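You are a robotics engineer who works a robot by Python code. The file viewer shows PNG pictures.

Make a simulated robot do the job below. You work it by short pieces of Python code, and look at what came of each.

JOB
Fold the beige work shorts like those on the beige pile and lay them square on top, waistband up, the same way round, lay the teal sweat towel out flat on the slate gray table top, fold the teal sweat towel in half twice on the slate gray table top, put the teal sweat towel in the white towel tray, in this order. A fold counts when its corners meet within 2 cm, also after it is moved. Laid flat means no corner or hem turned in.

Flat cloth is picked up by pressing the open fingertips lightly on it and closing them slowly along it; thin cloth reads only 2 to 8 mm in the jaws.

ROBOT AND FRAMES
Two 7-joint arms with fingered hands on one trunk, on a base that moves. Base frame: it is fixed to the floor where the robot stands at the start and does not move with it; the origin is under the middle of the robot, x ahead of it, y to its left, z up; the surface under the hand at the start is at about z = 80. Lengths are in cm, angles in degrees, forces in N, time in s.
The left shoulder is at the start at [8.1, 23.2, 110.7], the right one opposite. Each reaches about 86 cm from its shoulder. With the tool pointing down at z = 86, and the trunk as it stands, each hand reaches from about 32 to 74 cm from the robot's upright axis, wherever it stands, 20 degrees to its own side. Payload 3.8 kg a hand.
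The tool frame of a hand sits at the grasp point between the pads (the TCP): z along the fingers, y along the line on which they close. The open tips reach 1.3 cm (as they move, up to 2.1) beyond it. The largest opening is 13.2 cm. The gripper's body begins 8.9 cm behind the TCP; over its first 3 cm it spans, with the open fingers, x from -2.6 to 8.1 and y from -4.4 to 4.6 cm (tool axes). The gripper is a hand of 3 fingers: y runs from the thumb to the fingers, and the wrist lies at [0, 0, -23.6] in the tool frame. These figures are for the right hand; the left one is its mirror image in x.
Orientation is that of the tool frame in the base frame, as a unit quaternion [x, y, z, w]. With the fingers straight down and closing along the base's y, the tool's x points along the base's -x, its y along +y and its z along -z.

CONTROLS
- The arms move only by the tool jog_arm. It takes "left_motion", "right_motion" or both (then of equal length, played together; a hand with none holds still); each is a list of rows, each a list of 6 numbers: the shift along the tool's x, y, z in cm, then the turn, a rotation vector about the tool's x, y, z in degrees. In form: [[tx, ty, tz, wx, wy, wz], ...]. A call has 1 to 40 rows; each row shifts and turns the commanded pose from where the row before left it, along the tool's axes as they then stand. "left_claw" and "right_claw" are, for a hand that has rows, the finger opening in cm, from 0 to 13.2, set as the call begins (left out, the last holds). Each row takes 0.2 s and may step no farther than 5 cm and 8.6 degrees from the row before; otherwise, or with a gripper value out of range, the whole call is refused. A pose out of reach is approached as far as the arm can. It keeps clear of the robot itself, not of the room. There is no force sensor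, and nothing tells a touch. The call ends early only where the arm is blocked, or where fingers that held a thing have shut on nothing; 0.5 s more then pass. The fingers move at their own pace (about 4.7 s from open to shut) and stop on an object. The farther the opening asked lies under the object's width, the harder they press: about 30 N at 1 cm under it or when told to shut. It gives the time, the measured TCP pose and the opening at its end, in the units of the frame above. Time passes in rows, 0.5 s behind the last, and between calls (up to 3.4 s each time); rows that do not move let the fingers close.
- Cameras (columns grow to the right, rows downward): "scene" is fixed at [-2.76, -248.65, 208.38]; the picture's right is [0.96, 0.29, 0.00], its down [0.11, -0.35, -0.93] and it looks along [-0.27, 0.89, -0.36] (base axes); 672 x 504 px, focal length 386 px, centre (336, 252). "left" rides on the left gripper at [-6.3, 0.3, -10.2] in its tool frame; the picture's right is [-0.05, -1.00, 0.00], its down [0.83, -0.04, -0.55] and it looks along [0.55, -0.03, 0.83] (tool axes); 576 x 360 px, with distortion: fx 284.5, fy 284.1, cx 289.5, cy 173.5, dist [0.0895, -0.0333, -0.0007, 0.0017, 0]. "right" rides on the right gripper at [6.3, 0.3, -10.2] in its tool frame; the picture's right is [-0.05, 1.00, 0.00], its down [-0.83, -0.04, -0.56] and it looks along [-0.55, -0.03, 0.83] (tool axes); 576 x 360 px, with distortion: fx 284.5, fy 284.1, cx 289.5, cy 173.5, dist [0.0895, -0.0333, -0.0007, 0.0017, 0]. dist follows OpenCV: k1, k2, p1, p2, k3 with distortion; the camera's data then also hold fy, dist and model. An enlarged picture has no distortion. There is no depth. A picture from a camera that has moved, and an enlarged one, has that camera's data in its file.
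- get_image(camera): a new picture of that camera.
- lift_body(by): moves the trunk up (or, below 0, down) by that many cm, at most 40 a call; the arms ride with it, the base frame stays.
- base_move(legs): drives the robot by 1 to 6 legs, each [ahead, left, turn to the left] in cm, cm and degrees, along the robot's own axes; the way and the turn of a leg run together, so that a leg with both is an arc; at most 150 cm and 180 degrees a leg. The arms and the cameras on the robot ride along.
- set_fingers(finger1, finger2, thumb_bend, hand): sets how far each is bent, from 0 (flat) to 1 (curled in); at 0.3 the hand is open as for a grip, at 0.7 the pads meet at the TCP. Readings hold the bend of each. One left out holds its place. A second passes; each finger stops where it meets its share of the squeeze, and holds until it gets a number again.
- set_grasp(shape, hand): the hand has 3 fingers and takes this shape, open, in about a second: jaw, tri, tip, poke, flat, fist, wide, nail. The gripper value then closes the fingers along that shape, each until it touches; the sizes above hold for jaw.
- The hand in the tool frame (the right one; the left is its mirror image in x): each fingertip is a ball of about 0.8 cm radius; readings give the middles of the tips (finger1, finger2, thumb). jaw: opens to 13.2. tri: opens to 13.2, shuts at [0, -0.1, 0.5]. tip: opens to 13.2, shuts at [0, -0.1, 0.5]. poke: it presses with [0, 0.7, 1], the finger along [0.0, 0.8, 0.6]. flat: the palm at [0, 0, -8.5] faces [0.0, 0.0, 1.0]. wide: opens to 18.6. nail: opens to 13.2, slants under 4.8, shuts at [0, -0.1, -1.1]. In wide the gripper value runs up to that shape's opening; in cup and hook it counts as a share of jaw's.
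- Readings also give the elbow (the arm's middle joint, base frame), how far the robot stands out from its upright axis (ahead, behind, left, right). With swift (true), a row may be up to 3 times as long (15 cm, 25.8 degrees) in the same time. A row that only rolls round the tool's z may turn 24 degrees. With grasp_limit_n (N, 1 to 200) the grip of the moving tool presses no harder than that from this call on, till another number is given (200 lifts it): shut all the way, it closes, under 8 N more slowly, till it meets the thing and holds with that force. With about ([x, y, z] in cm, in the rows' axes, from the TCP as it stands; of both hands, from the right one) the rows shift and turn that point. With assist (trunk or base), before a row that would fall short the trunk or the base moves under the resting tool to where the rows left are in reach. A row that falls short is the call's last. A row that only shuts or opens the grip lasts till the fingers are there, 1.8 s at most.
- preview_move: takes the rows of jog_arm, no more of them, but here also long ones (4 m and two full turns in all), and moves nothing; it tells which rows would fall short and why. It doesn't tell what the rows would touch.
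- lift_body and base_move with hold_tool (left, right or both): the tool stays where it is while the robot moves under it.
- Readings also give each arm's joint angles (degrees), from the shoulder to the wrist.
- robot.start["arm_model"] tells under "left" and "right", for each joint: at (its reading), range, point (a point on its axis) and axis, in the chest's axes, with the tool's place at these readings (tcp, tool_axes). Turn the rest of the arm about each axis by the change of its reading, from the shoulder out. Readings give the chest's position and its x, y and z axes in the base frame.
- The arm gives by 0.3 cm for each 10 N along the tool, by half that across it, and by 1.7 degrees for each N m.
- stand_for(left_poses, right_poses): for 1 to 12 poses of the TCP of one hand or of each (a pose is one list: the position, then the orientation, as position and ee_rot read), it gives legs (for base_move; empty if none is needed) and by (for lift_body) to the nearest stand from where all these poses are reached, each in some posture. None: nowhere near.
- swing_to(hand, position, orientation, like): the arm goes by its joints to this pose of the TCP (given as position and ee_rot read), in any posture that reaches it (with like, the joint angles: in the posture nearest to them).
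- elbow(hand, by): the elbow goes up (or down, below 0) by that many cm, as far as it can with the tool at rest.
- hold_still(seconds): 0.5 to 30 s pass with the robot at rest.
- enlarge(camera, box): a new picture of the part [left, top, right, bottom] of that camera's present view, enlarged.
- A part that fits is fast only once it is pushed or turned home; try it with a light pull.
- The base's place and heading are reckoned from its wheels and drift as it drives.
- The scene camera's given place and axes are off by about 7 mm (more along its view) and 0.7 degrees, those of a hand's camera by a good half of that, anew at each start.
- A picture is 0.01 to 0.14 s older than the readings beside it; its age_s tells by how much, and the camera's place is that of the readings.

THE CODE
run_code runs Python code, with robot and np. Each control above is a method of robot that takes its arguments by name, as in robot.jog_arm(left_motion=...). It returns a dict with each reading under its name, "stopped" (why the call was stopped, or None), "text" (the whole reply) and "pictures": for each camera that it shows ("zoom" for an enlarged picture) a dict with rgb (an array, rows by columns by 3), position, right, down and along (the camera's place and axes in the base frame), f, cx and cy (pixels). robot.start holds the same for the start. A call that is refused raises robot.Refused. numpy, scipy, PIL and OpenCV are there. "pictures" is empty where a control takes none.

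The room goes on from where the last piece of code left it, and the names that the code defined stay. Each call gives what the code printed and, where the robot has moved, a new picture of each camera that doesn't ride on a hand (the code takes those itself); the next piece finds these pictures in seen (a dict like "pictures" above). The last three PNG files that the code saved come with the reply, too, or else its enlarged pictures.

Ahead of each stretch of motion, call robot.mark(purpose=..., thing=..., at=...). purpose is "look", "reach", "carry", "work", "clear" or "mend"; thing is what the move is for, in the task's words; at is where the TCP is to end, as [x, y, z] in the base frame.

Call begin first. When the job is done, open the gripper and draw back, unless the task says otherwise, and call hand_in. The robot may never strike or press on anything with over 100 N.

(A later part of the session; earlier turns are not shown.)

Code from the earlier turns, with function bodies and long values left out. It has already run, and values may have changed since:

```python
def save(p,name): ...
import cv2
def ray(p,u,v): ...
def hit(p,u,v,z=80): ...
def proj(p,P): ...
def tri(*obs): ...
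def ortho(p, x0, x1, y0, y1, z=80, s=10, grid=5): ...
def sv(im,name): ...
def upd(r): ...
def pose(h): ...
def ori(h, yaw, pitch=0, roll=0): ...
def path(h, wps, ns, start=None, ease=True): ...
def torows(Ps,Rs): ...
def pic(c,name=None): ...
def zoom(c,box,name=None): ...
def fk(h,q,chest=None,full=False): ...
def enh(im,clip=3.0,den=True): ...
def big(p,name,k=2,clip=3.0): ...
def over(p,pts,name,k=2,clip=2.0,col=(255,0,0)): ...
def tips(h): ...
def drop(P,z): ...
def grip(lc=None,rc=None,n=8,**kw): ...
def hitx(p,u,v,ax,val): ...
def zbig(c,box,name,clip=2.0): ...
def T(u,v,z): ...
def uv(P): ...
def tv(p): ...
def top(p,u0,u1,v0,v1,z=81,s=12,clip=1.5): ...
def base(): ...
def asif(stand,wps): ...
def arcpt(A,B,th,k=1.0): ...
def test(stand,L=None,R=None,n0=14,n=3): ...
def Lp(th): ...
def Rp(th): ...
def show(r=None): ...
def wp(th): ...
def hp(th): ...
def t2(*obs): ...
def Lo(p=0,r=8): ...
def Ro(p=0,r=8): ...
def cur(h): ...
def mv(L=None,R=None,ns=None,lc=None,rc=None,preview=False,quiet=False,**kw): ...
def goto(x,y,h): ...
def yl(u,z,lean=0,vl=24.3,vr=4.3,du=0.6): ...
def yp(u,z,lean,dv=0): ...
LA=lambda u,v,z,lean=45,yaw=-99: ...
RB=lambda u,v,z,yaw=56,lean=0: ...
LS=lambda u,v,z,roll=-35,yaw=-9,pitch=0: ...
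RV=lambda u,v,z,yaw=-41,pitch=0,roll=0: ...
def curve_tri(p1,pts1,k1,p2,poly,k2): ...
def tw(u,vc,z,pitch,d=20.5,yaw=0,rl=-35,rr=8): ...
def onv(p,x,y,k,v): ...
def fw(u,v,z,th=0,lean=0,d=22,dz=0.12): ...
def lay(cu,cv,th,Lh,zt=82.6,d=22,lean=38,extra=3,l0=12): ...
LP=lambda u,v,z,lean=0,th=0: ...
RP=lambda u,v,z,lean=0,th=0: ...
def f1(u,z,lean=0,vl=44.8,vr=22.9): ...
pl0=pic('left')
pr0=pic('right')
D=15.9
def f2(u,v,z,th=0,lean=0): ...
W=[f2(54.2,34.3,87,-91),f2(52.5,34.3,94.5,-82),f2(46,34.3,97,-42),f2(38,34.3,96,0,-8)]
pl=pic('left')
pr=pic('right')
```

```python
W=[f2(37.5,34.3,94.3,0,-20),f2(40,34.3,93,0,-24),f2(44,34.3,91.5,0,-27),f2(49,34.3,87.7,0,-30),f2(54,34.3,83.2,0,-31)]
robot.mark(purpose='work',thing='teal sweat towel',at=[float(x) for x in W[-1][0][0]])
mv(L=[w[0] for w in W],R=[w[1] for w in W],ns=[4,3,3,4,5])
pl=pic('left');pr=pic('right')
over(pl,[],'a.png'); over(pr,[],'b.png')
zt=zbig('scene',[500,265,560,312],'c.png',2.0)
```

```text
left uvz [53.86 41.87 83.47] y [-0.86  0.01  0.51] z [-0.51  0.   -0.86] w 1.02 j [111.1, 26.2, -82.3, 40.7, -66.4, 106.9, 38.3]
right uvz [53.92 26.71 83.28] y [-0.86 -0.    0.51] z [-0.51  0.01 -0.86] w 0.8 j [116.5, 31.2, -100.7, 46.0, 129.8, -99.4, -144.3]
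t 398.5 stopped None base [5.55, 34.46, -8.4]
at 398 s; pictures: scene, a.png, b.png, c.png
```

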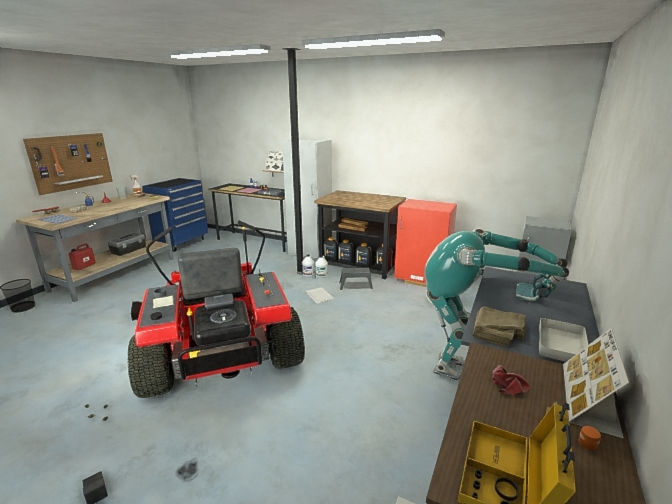

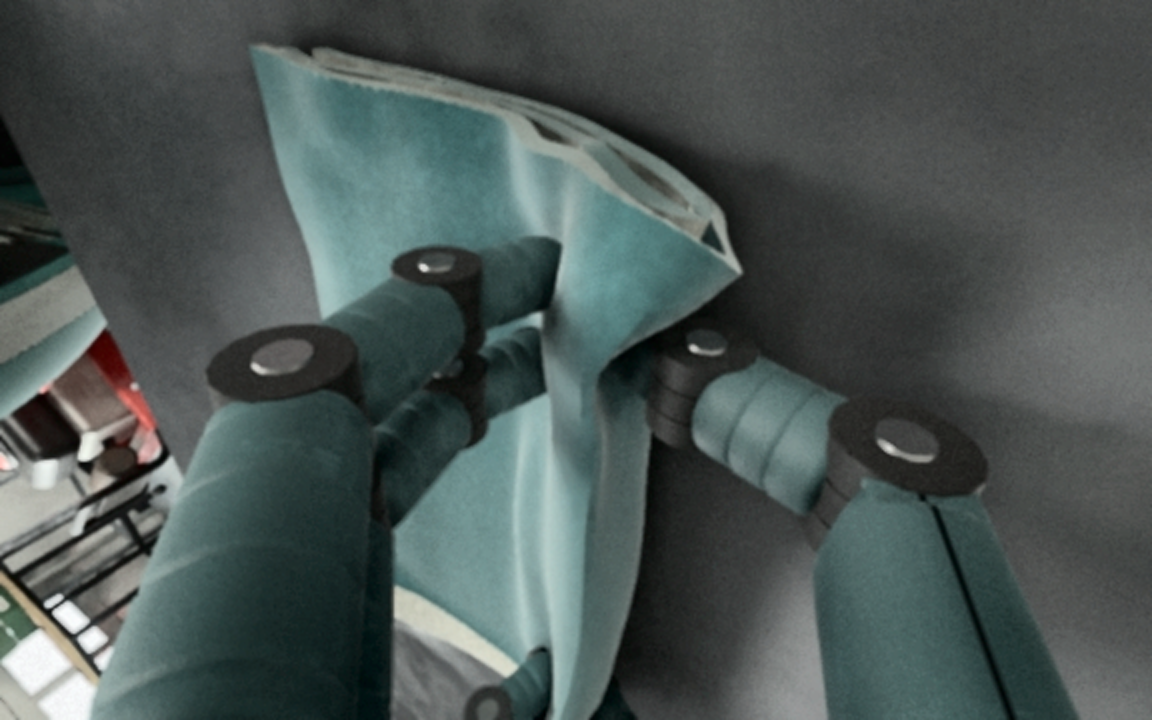

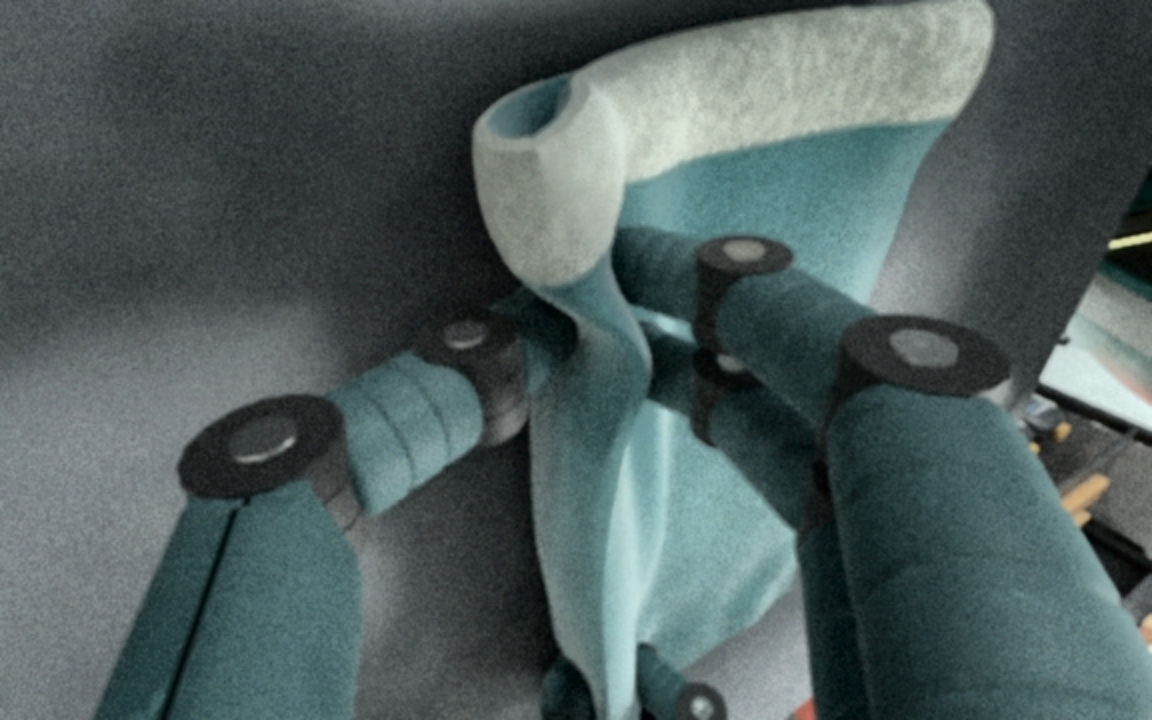

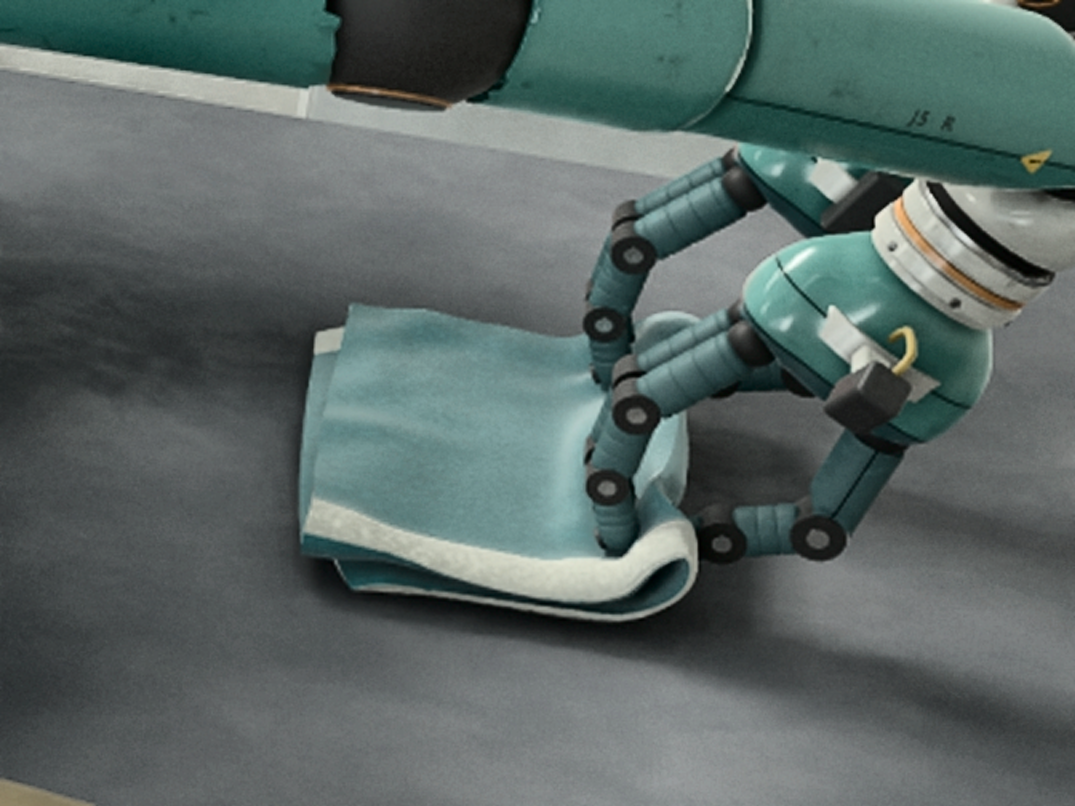

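```python
zl=zbig('left',[110,5,230,80],'a.png',3.0)
zt=zbig('scene',[512,280,532,302],'b.png',3.0)
zr=zbig('right',[400,0,520,75],'c.png',3.0)
```

```text
at 398 s; pictures: a.png, b.png, c.png
```

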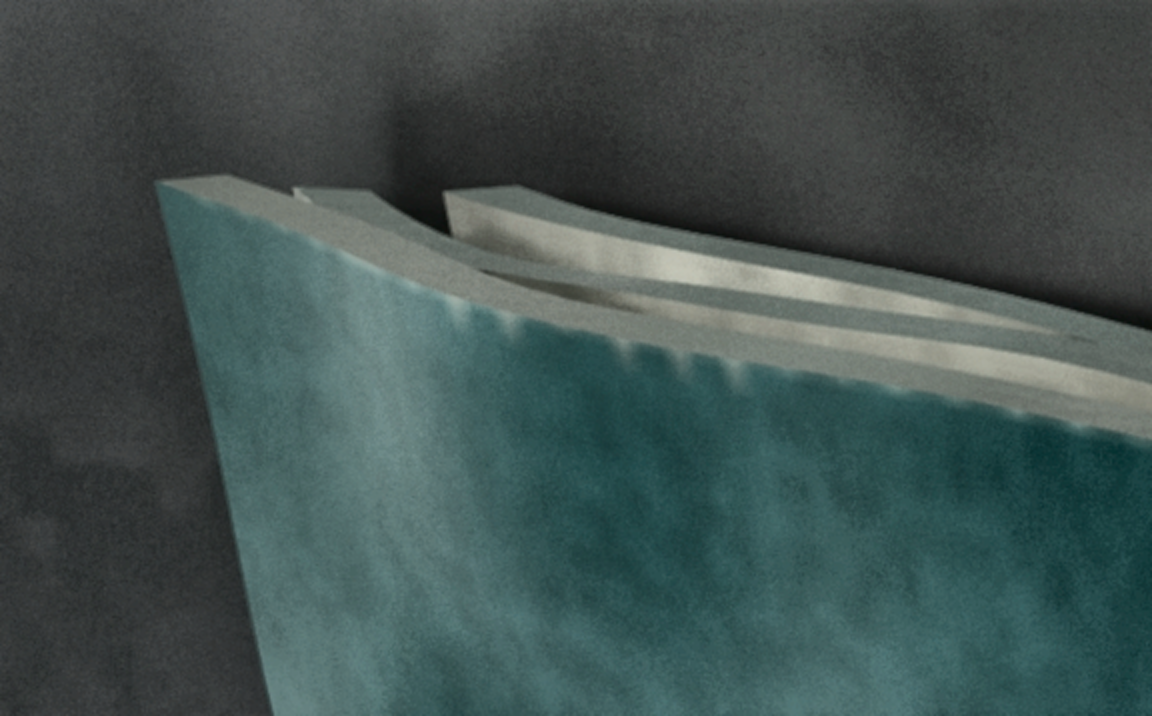

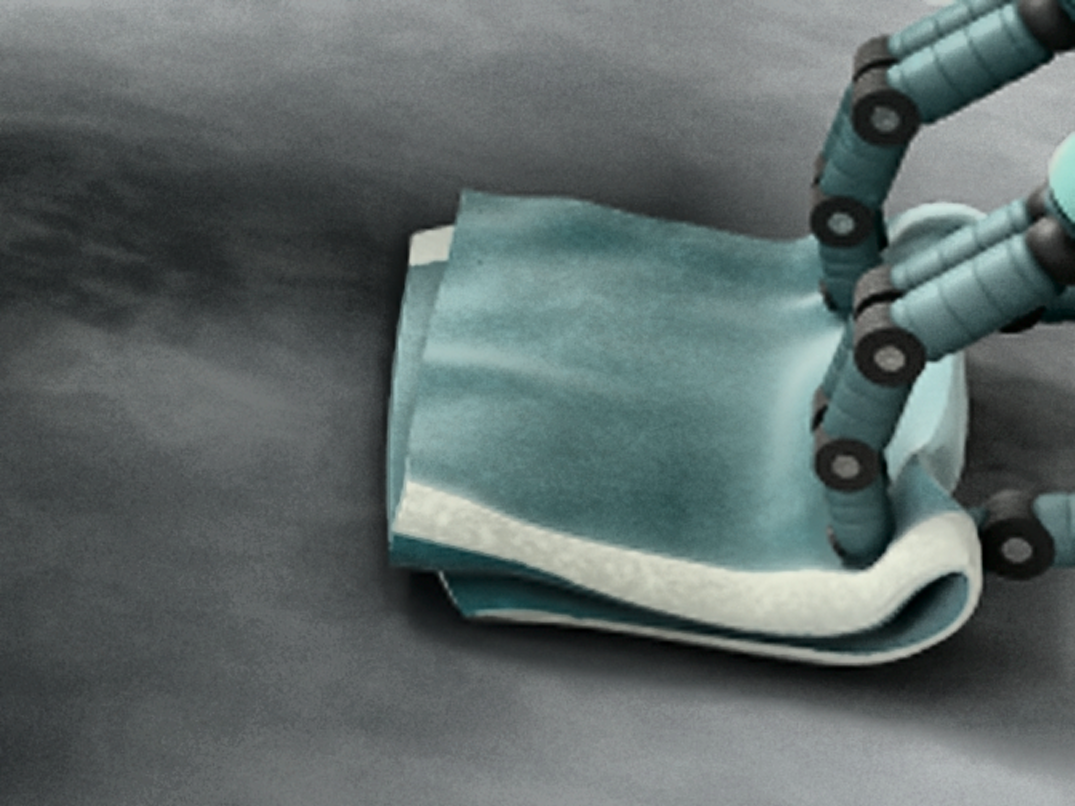

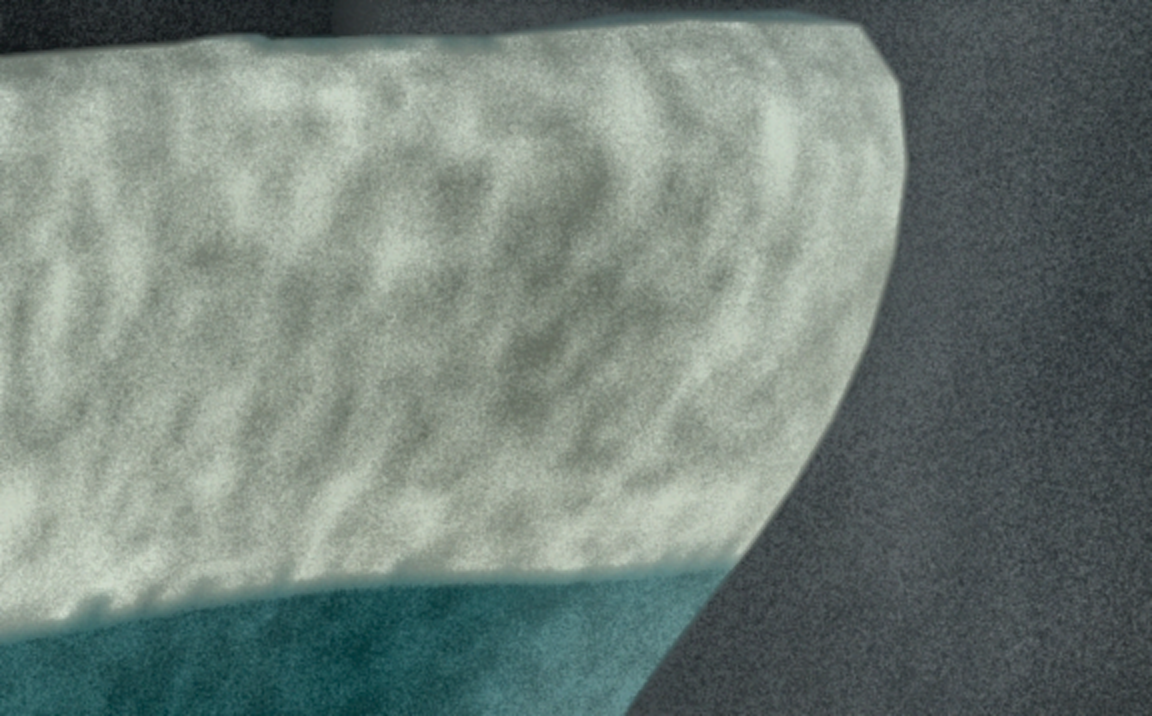

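```python
tp=tips('right'); pp=(proj(zt,tp)+.5)*1.6; print(pp)
off=np.array([862,535])-pp[0]; print(off)
sc=lambda x,y:(zt,x-off[0],y-off[1],1.6)
print('L4',t2(sc(462,190),(zl,158,183,2)))
print('L3',t2(sc(412,231),(zl,294,188,2)))
for z in (80.8,81,81.3,81.6,82,82.4): print(z,'L4',uv(hit(zl,79,91.5,z)),'L3',uv(hit(zl,147,94,z)),'L2',uv(hit(zl,222.5,96,z)))
for n,(x,y,v) in dict(upper_top=(393,530,22.5),upper_bot=(391,566,22.8),lower_top=(438,575,23),lower_bot=(463,612,22)).items(): print(n,onv(zt,x-off[0],y-off[1],1.6,v))
```

```text
[[739.83 549.07]
 [737.66 508.86]
 [810.16 570.61]]
[122.17 -14.07]
L4 (array([42.32, 45.99, 82.1 ]), [0.52, 0.52])
L3 (array([41.26, 45.76, 80.59]), [0.59, 0.59])
80.8 L4 [41.21 45.61 80.8 ] L3 [42.51 45.7  80.8 ] L2 [43.87 45.81 80.8 ]
81 L4 [41.52 45.65 81.  ] L3 [42.8  45.74 81.  ] L2 [44.13 45.85 81.  ]
81.3 L4 [41.98 45.72 81.3 ] L3 [43.23 45.81 81.3 ] L2 [44.52 45.91 81.3 ]
81.6 L4 [42.44 45.79 81.6 ] L3 [43.66 45.87 81.6 ] L2 [44.91 45.97 81.6 ]
82 L4 [43.06 45.87 82.  ] L3 [44.23 45.96 82.  ] L2 [45.44 46.05 82.  ]
82.4 L4 [43.67 45.96 82.4 ] L3 [44.8  46.04 82.4 ] L2 [45.96 46.13 82.4 ]
upper_top [41.34 22.5  82.42]
upper_bot [41.46 22.8  81.2 ]
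lower_top [42.65 23.   81.1 ]
lower_bot [43.39 22.   80.62]
at 398 s; pictures: none, as the robot has not moved
```

```python
robot.mark(purpose='clear',thing='teal sweat towel',at=[float(x) for x in T(50,44,92)])
mv(L=[LP(55,42.1,83.6,-28),LP(57,42.1,84.0,-18),LP(56,43,87,-10),LP(50,46,91,0)],
   R=[RP(55.3,26.5,83.2,-28),RP(59,26.5,83.2,-14),RP(58,25.5,87,-8),RP(50,22,91,0)],ns=[4,5,3,5],lc=4.5,rc=4.5)
pl=pic('left');pr=pic('right')
over(pl,[],'a.png'); over(pr,[],'b.png')
zt=zbig('scene',[510,280,546,307],'c.png',2.5)
```

```text
left uvz [49.99 45.97 91.06] y [-1.    0.01  0.  ] z [-0.  0. -1.] w 4.54 j [118.3, 57.5, -80.0, 101.9, -79.3, 87.0, 69.2]
right uvz [50.02 21.91 91.02] y [-1.  0.  0.] z [-0.  0. -1.] w 4.61 j [137.0, 61.7, -107.4, 104.4, 112.2, -70.9, -116.7]
t 402.3 stopped None base [5.55, 34.46, -8.4]
at 402 s; pictures: scene, a.png, b.png, c.png
```

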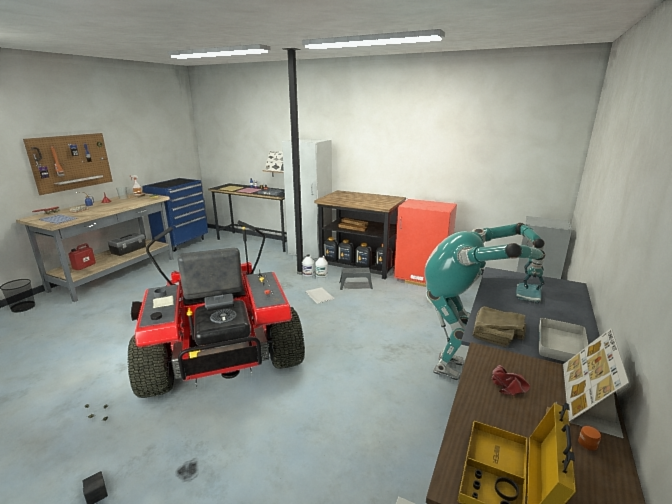

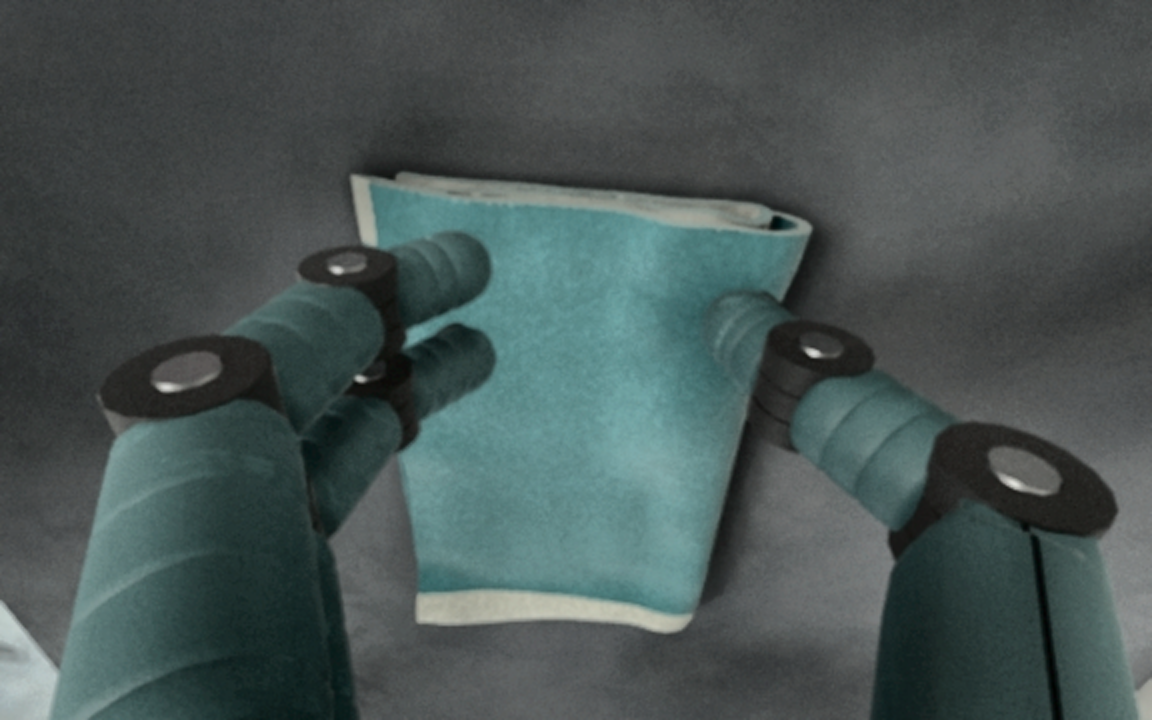

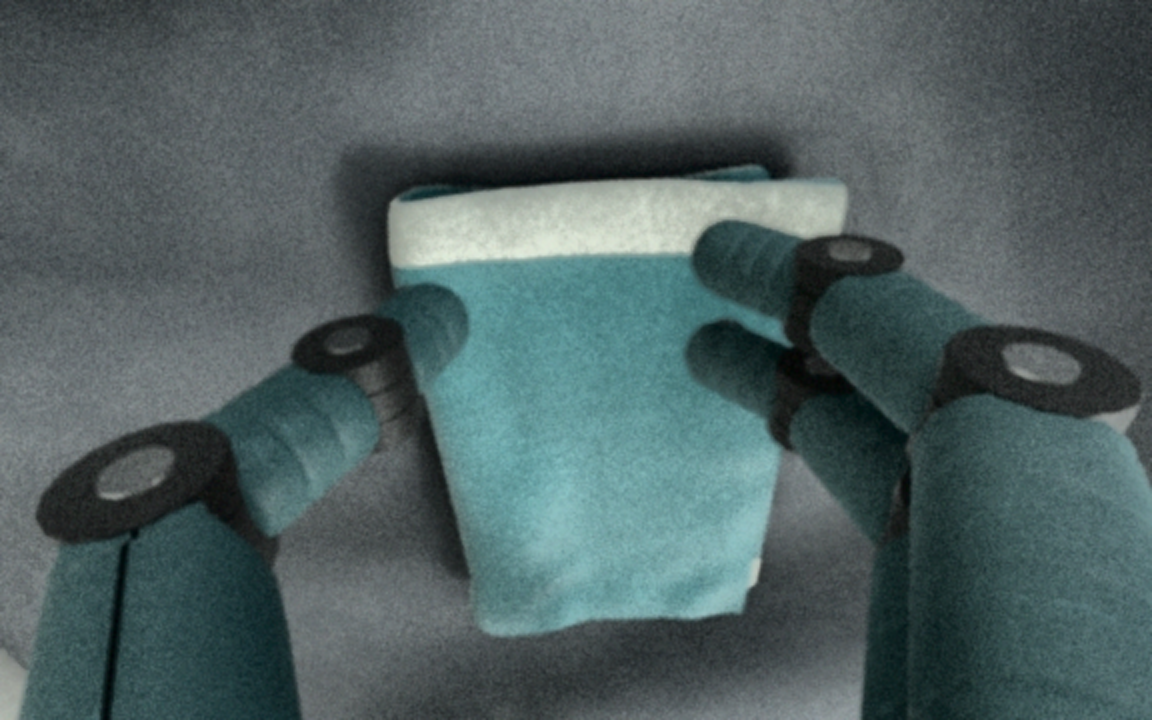

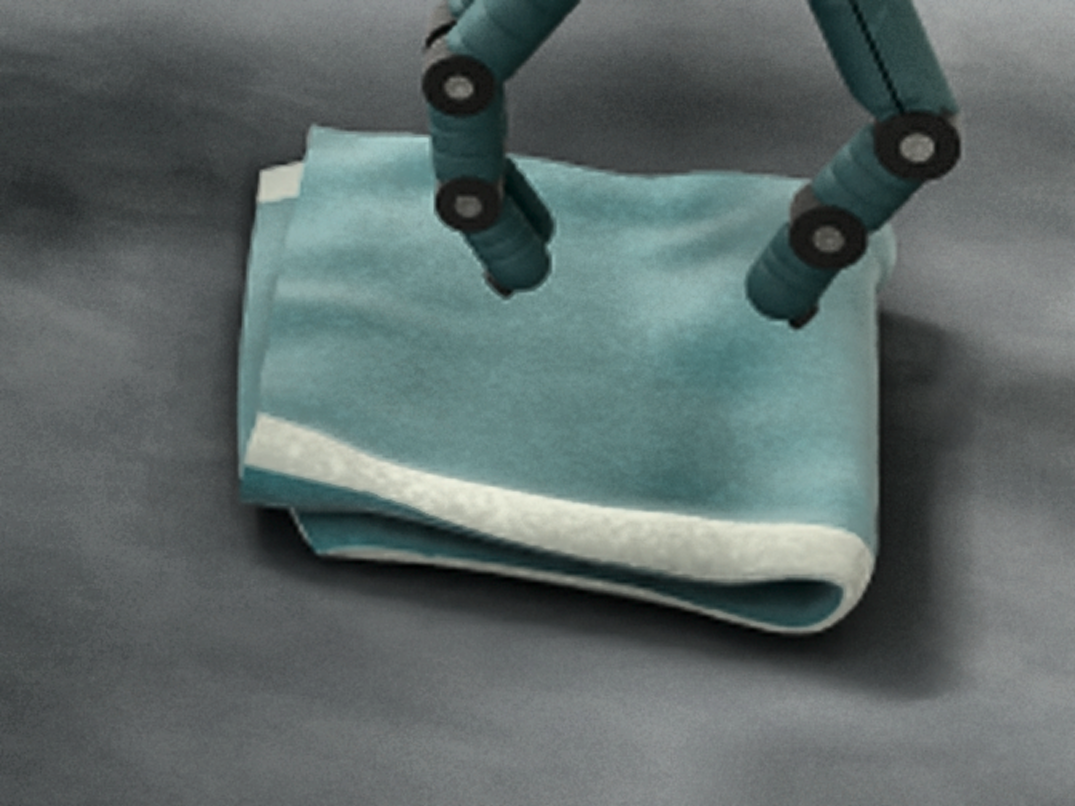

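```python
zl=zbig('left',[160,70,240,120],'a.png',3.0)
zr=zbig('right',[350,65,440,121],'b.png',3.0)
zl2=zbig('left',[330,80,420,136],'c.png',3.0)
```

```text
at 402 s; pictures: a.png, b.png, c.png
```

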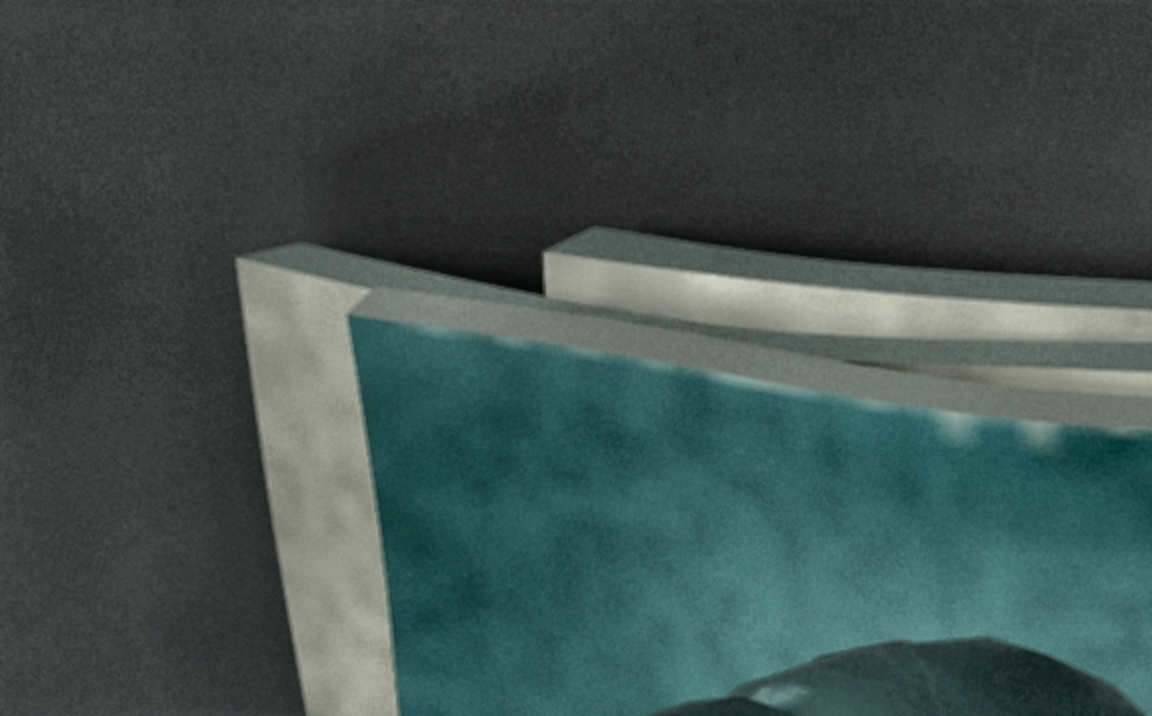

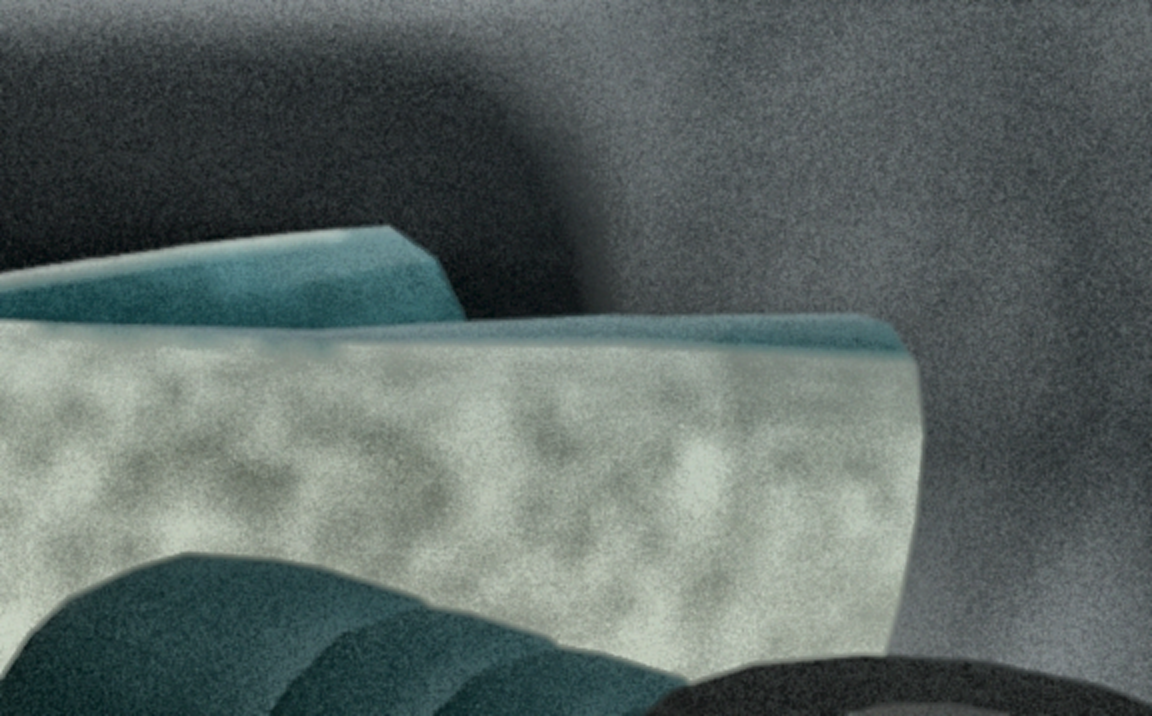

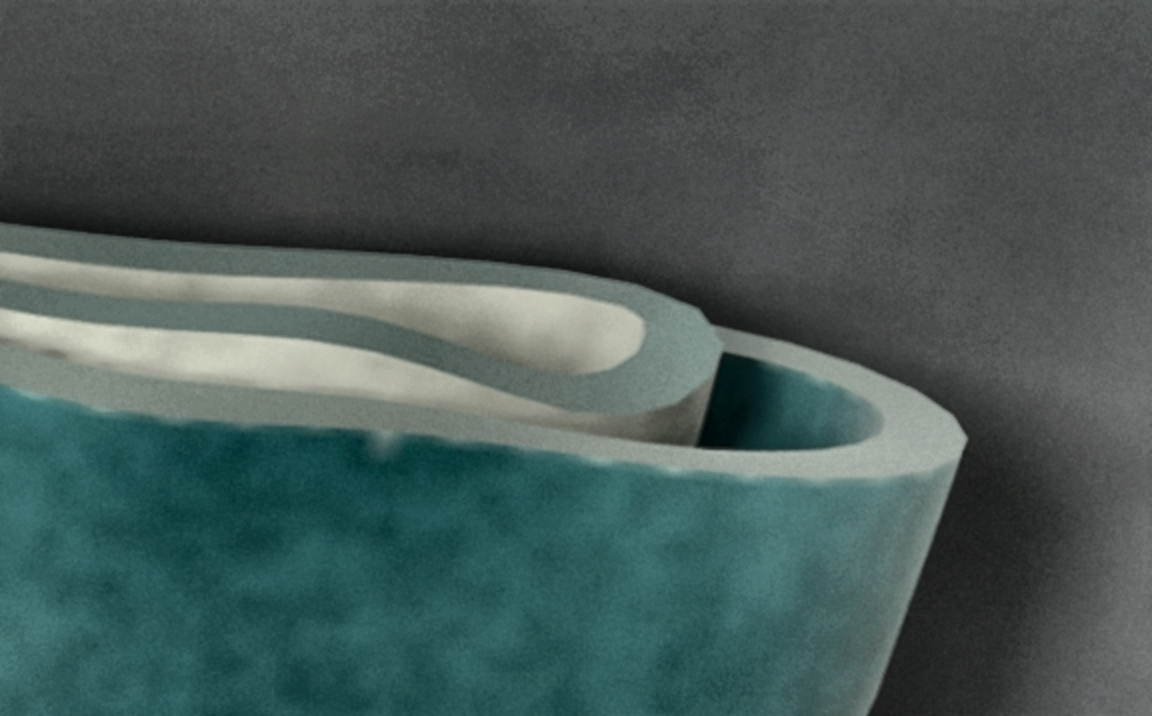

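```python
tp=tips('right'); pp=(proj(zt,tp)+.5)*1.6; print(pp)
obs=np.array([[518,262],[785,288]]); off=(obs-pp[[0,2]]).mean(0); print(obs-pp[[0,2]])
sc=lambda x,y:(zt,x-off[0],y-off[1],1.6)
print('L4',t2(sc(312,126),(zl,349,316,2)),t2((pr,742,611,2),(zl,349,316,2)))
print('L3',t2(sc(260,170),(zl,236,258,2)),t2((pr,757,585,2),(zl,236,258,2)))
print('upper apex',t2(sc(245,466),(zr,912,355,2)))
print('lower apex',t2(sc(317,555),(zr,388,226,2)))
for z in (81,81.3,81.6,82): print(z,'L4',uv(hit(zl,349/2,158,z)),'L3',uv(hit(zl,118,129,z)),'L2',uv(hit(zl,272,126,z)),'inner',uv(hit(zl2,360,175,z)),'outer',uv(hit(zl2,483,219,z)))
```

```text
[[394.06 281.34]
 [393.38 246.27]
 [657.88 305.07]]
[[123.94 -19.34]
 [127.12 -17.07]]
L4 (array([42.53, 45.88, 82.32]), [0.5, 0.5]) (array([42.78, 45.89, 82.57]), [0.35, 0.35])
L3 (array([41.41, 45.62, 80.74]), [0.54, 0.54]) (array([41.69, 45.67, 81.15]), [0.42, 0.42])
upper apex (array([41.42, 22.15, 82.46]), [0.01, 0.01])
lower apex (array([43.57, 22.  , 80.31]), [0.03, 0.03])
81 L4 [42.59 45.41 81.  ] L3 [42.08 45.68 81.  ] L2 [43.6  45.77 81.  ] inner [57.11 44.9  81.  ] outer [58.67 44.43 81.  ]
81.3 L4 [42.7  45.51 81.3 ] L3 [42.19 45.77 81.3 ] L2 [43.69 45.87 81.3 ] inner [57.   45.01 81.3 ] outer [58.53 44.55 81.3 ]
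81.6 L4 [42.8  45.61 81.6 ] L3 [42.31 45.87 81.6 ] L2 [43.78 45.96 81.6 ] inner [56.89 45.12 81.6 ] outer [58.4  44.66 81.6 ]
82 L4 [42.94 45.75 82.  ] L3 [42.46 46.   82.  ] L2 [43.9  46.09 82.  ] inner [56.74 45.26 82.  ] outer [58.22 44.82 82.  ]
at 402 s; pictures: none, as the robot has not moved
```

```python
robot.mark(purpose='look',thing='teal sweat towel',at=[float(x) for x in T(44.5,51.5,84.5)])
mv(L=[(T(44.5,51.5,84.8),ori('left',-99,45,0))],ns=[9],lc=7)
pl=pic('left'); over(pl,[T(42.2,45.8,81.3),T(43.1,46,82.4),T(43.6,45.8,81)],'a.png')
```

```text
left uvz [44.48 51.52 84.86] y [-1.    0.01 -0.  ] z [-0.   -0.71 -0.7 ] w 6.91 j [79.9, 87.3, -67.0, 114.9, -51.9, 45.9, 25.1]
right uvz [50.03 21.93 91.  ] y [-1.  0.  0.] z [-0.  0. -1.] w 4.61 j [136.2, 61.3, -107.6, 104.1, 112.2, -70.5, -116.9]
t 404.4 stopped None base [5.55, 34.46, -8.4]
at 404 s; pictures: scene, a.png
```

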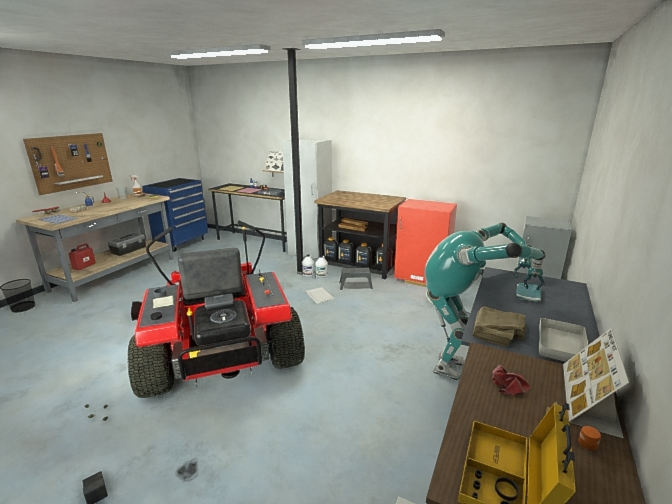

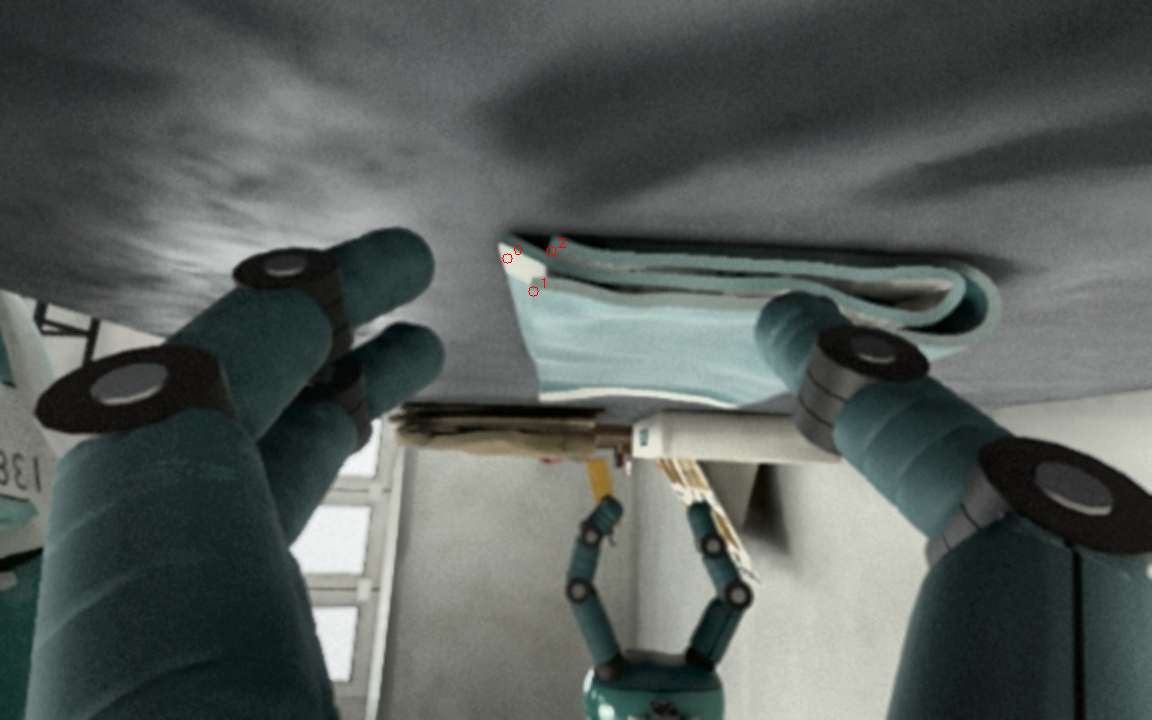

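```python
zs1=zoom('left',[240,105,336,155]); 
im=zs1['rgb'].astype(float); im=np.clip((im/255)**0.6*255,0,255).astype(np.uint8)
sv(cv2.resize(enh(im,3,False),None,fx=2,fy=2,interpolation=cv2.INTER_CUBIC),'a.png')
zs2=zbig('left',[400,110,510,185],'b.png',2.5)
```

```text
at 404 s; pictures: a.png, b.png
```

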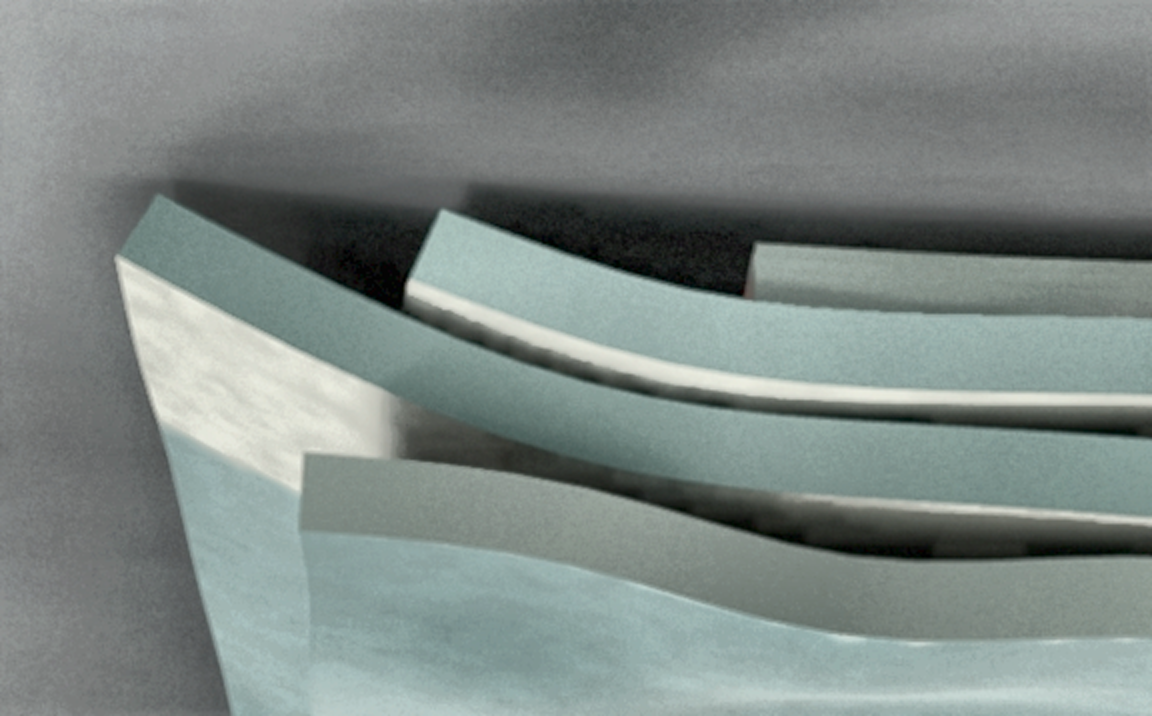

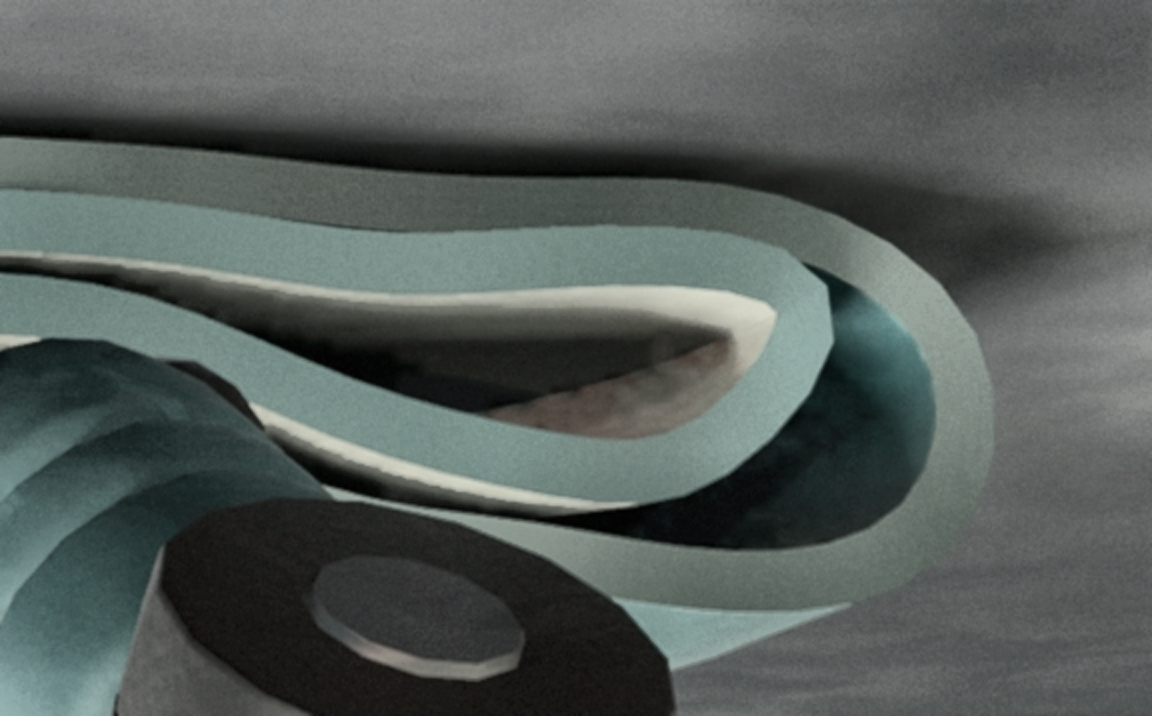

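```python
print('table edge from last hand views:',uv(hit(pl,30,150,80.15)))
def ew(u,z,lean,vl=42.3,vr=25.0): return LP(u,vl,z+0.1,lean),RP(u,vr,z,lean)
W=[ew(38,86,38),ew(43.5,83.2,38),ew(46,88,38),ew(36,102,25),ew(16,113,10),ew(15,109,0),ew(24,103,0),ew(33,96,5),ew(26,89,28),ew(19,83.7,40),ew(14,82.5,50)]
for su in (-28,-31,-34):
    st=T(su,33.8,0)
    a={}
    for h,i in(('left',0),('right',1)):
        a[h+'_motion']=torows(*path(h,asif((st[0],st[1],-8.6),[w[i] for w in W]),[8,2,2,3,4,2,3,3,3,3,3]))
    print(su,[l[:200] for l in robot.preview_move(**a)['text'].split('\n') if 'fingertips' not in l])
```

```text
table edge from last hand views: [18.05 32.8  80.15]
-28 ['right hand would fall short: row 36 (row 36: joint 4 at its end (1 is at the shoulder); short by 0.7 cm and 2.0 degrees; another posture of the arm reaches the last pose; with assist the robot looks f']
-31 ['every row is in reach']
-34 ['every row is in reach']
at 404 s; pictures: scene
```

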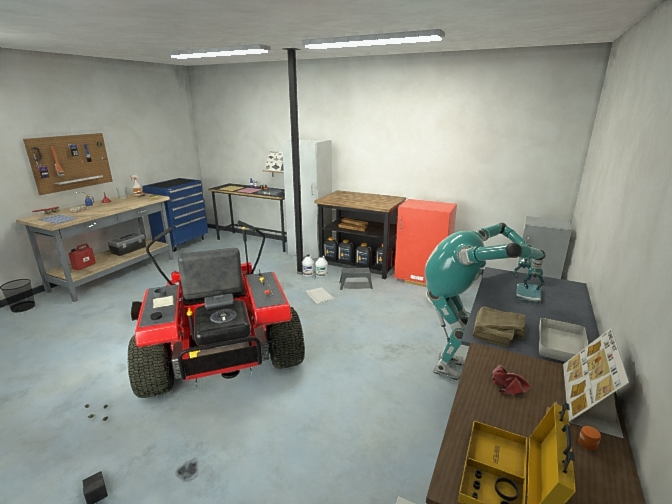

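```python
robot.mark(purpose='mend',thing='teal sweat towel',at=[float(x) for x in T(43.5,22.2,83.2)])
st=T(-32,33.8,0); goto(st[0],st[1],-8.5)
mv(L=[(T(24,47,87),ori('left',-99,22,18)),LP(37,43,85.5,38)],R=[RP(28,22,88,20),RP(38,22.2,84.5,38)],ns=[6,7],lc=4,rc=4)
pl=pic('left');pr=pic('right')
over(pl,[T(42.2,45.8,81.0),T(43.1,46,82.2),T(43.6,45.8,81)],'a.png'); over(pr,[T(41.42,22.15,82.46),T(43.57,22,80.31)],'b.png')
zt=zbig('scene',[498,276,546,312],'c.png',2.5)
print(uv(tips('right')))
```

```text
left uvz [12.21 50.23 84.79] y [-1.    0.02 -0.  ] z [-0.01 -0.71 -0.7 ] w 6.91 j [80.0, 87.2, -67.1, 114.9, -52.0, 45.9, 25.3]
right uvz [17.56 20.6  91.  ] y [-1.    0.01  0.  ] z [-0.  0. -1.] w 4.61 j [136.2, 61.3, -107.6, 104.0, 112.2, -70.5, -116.9]
t 406.7 stopped None base [-26.75, 38.69, -8.8]
left uvz [36.89 43.02 85.5 ] y [-0.79  0.01 -0.61] z [ 0.61  0.   -0.79] w 4.0 j [109.1, 47.4, -85.0, 87.4, -125.0, 64.7, 75.7]
right uvz [37.78 22.18 84.56] y [-0.79  0.01 -0.61] z [ 0.61 -0.   -0.79] w 3.97 j [125.8, 47.7, -114.4, 86.7, 65.6, -45.5, -95.2]
t 409.9 stopped None base [-26.24, 38.97, -8.7]
[[35.87 20.97 82.51]
 [35.88 23.36 82.48]
 [40.31 22.16 86.04]]
at 410 s; pictures: scene, a.png, b.png, c.png
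```

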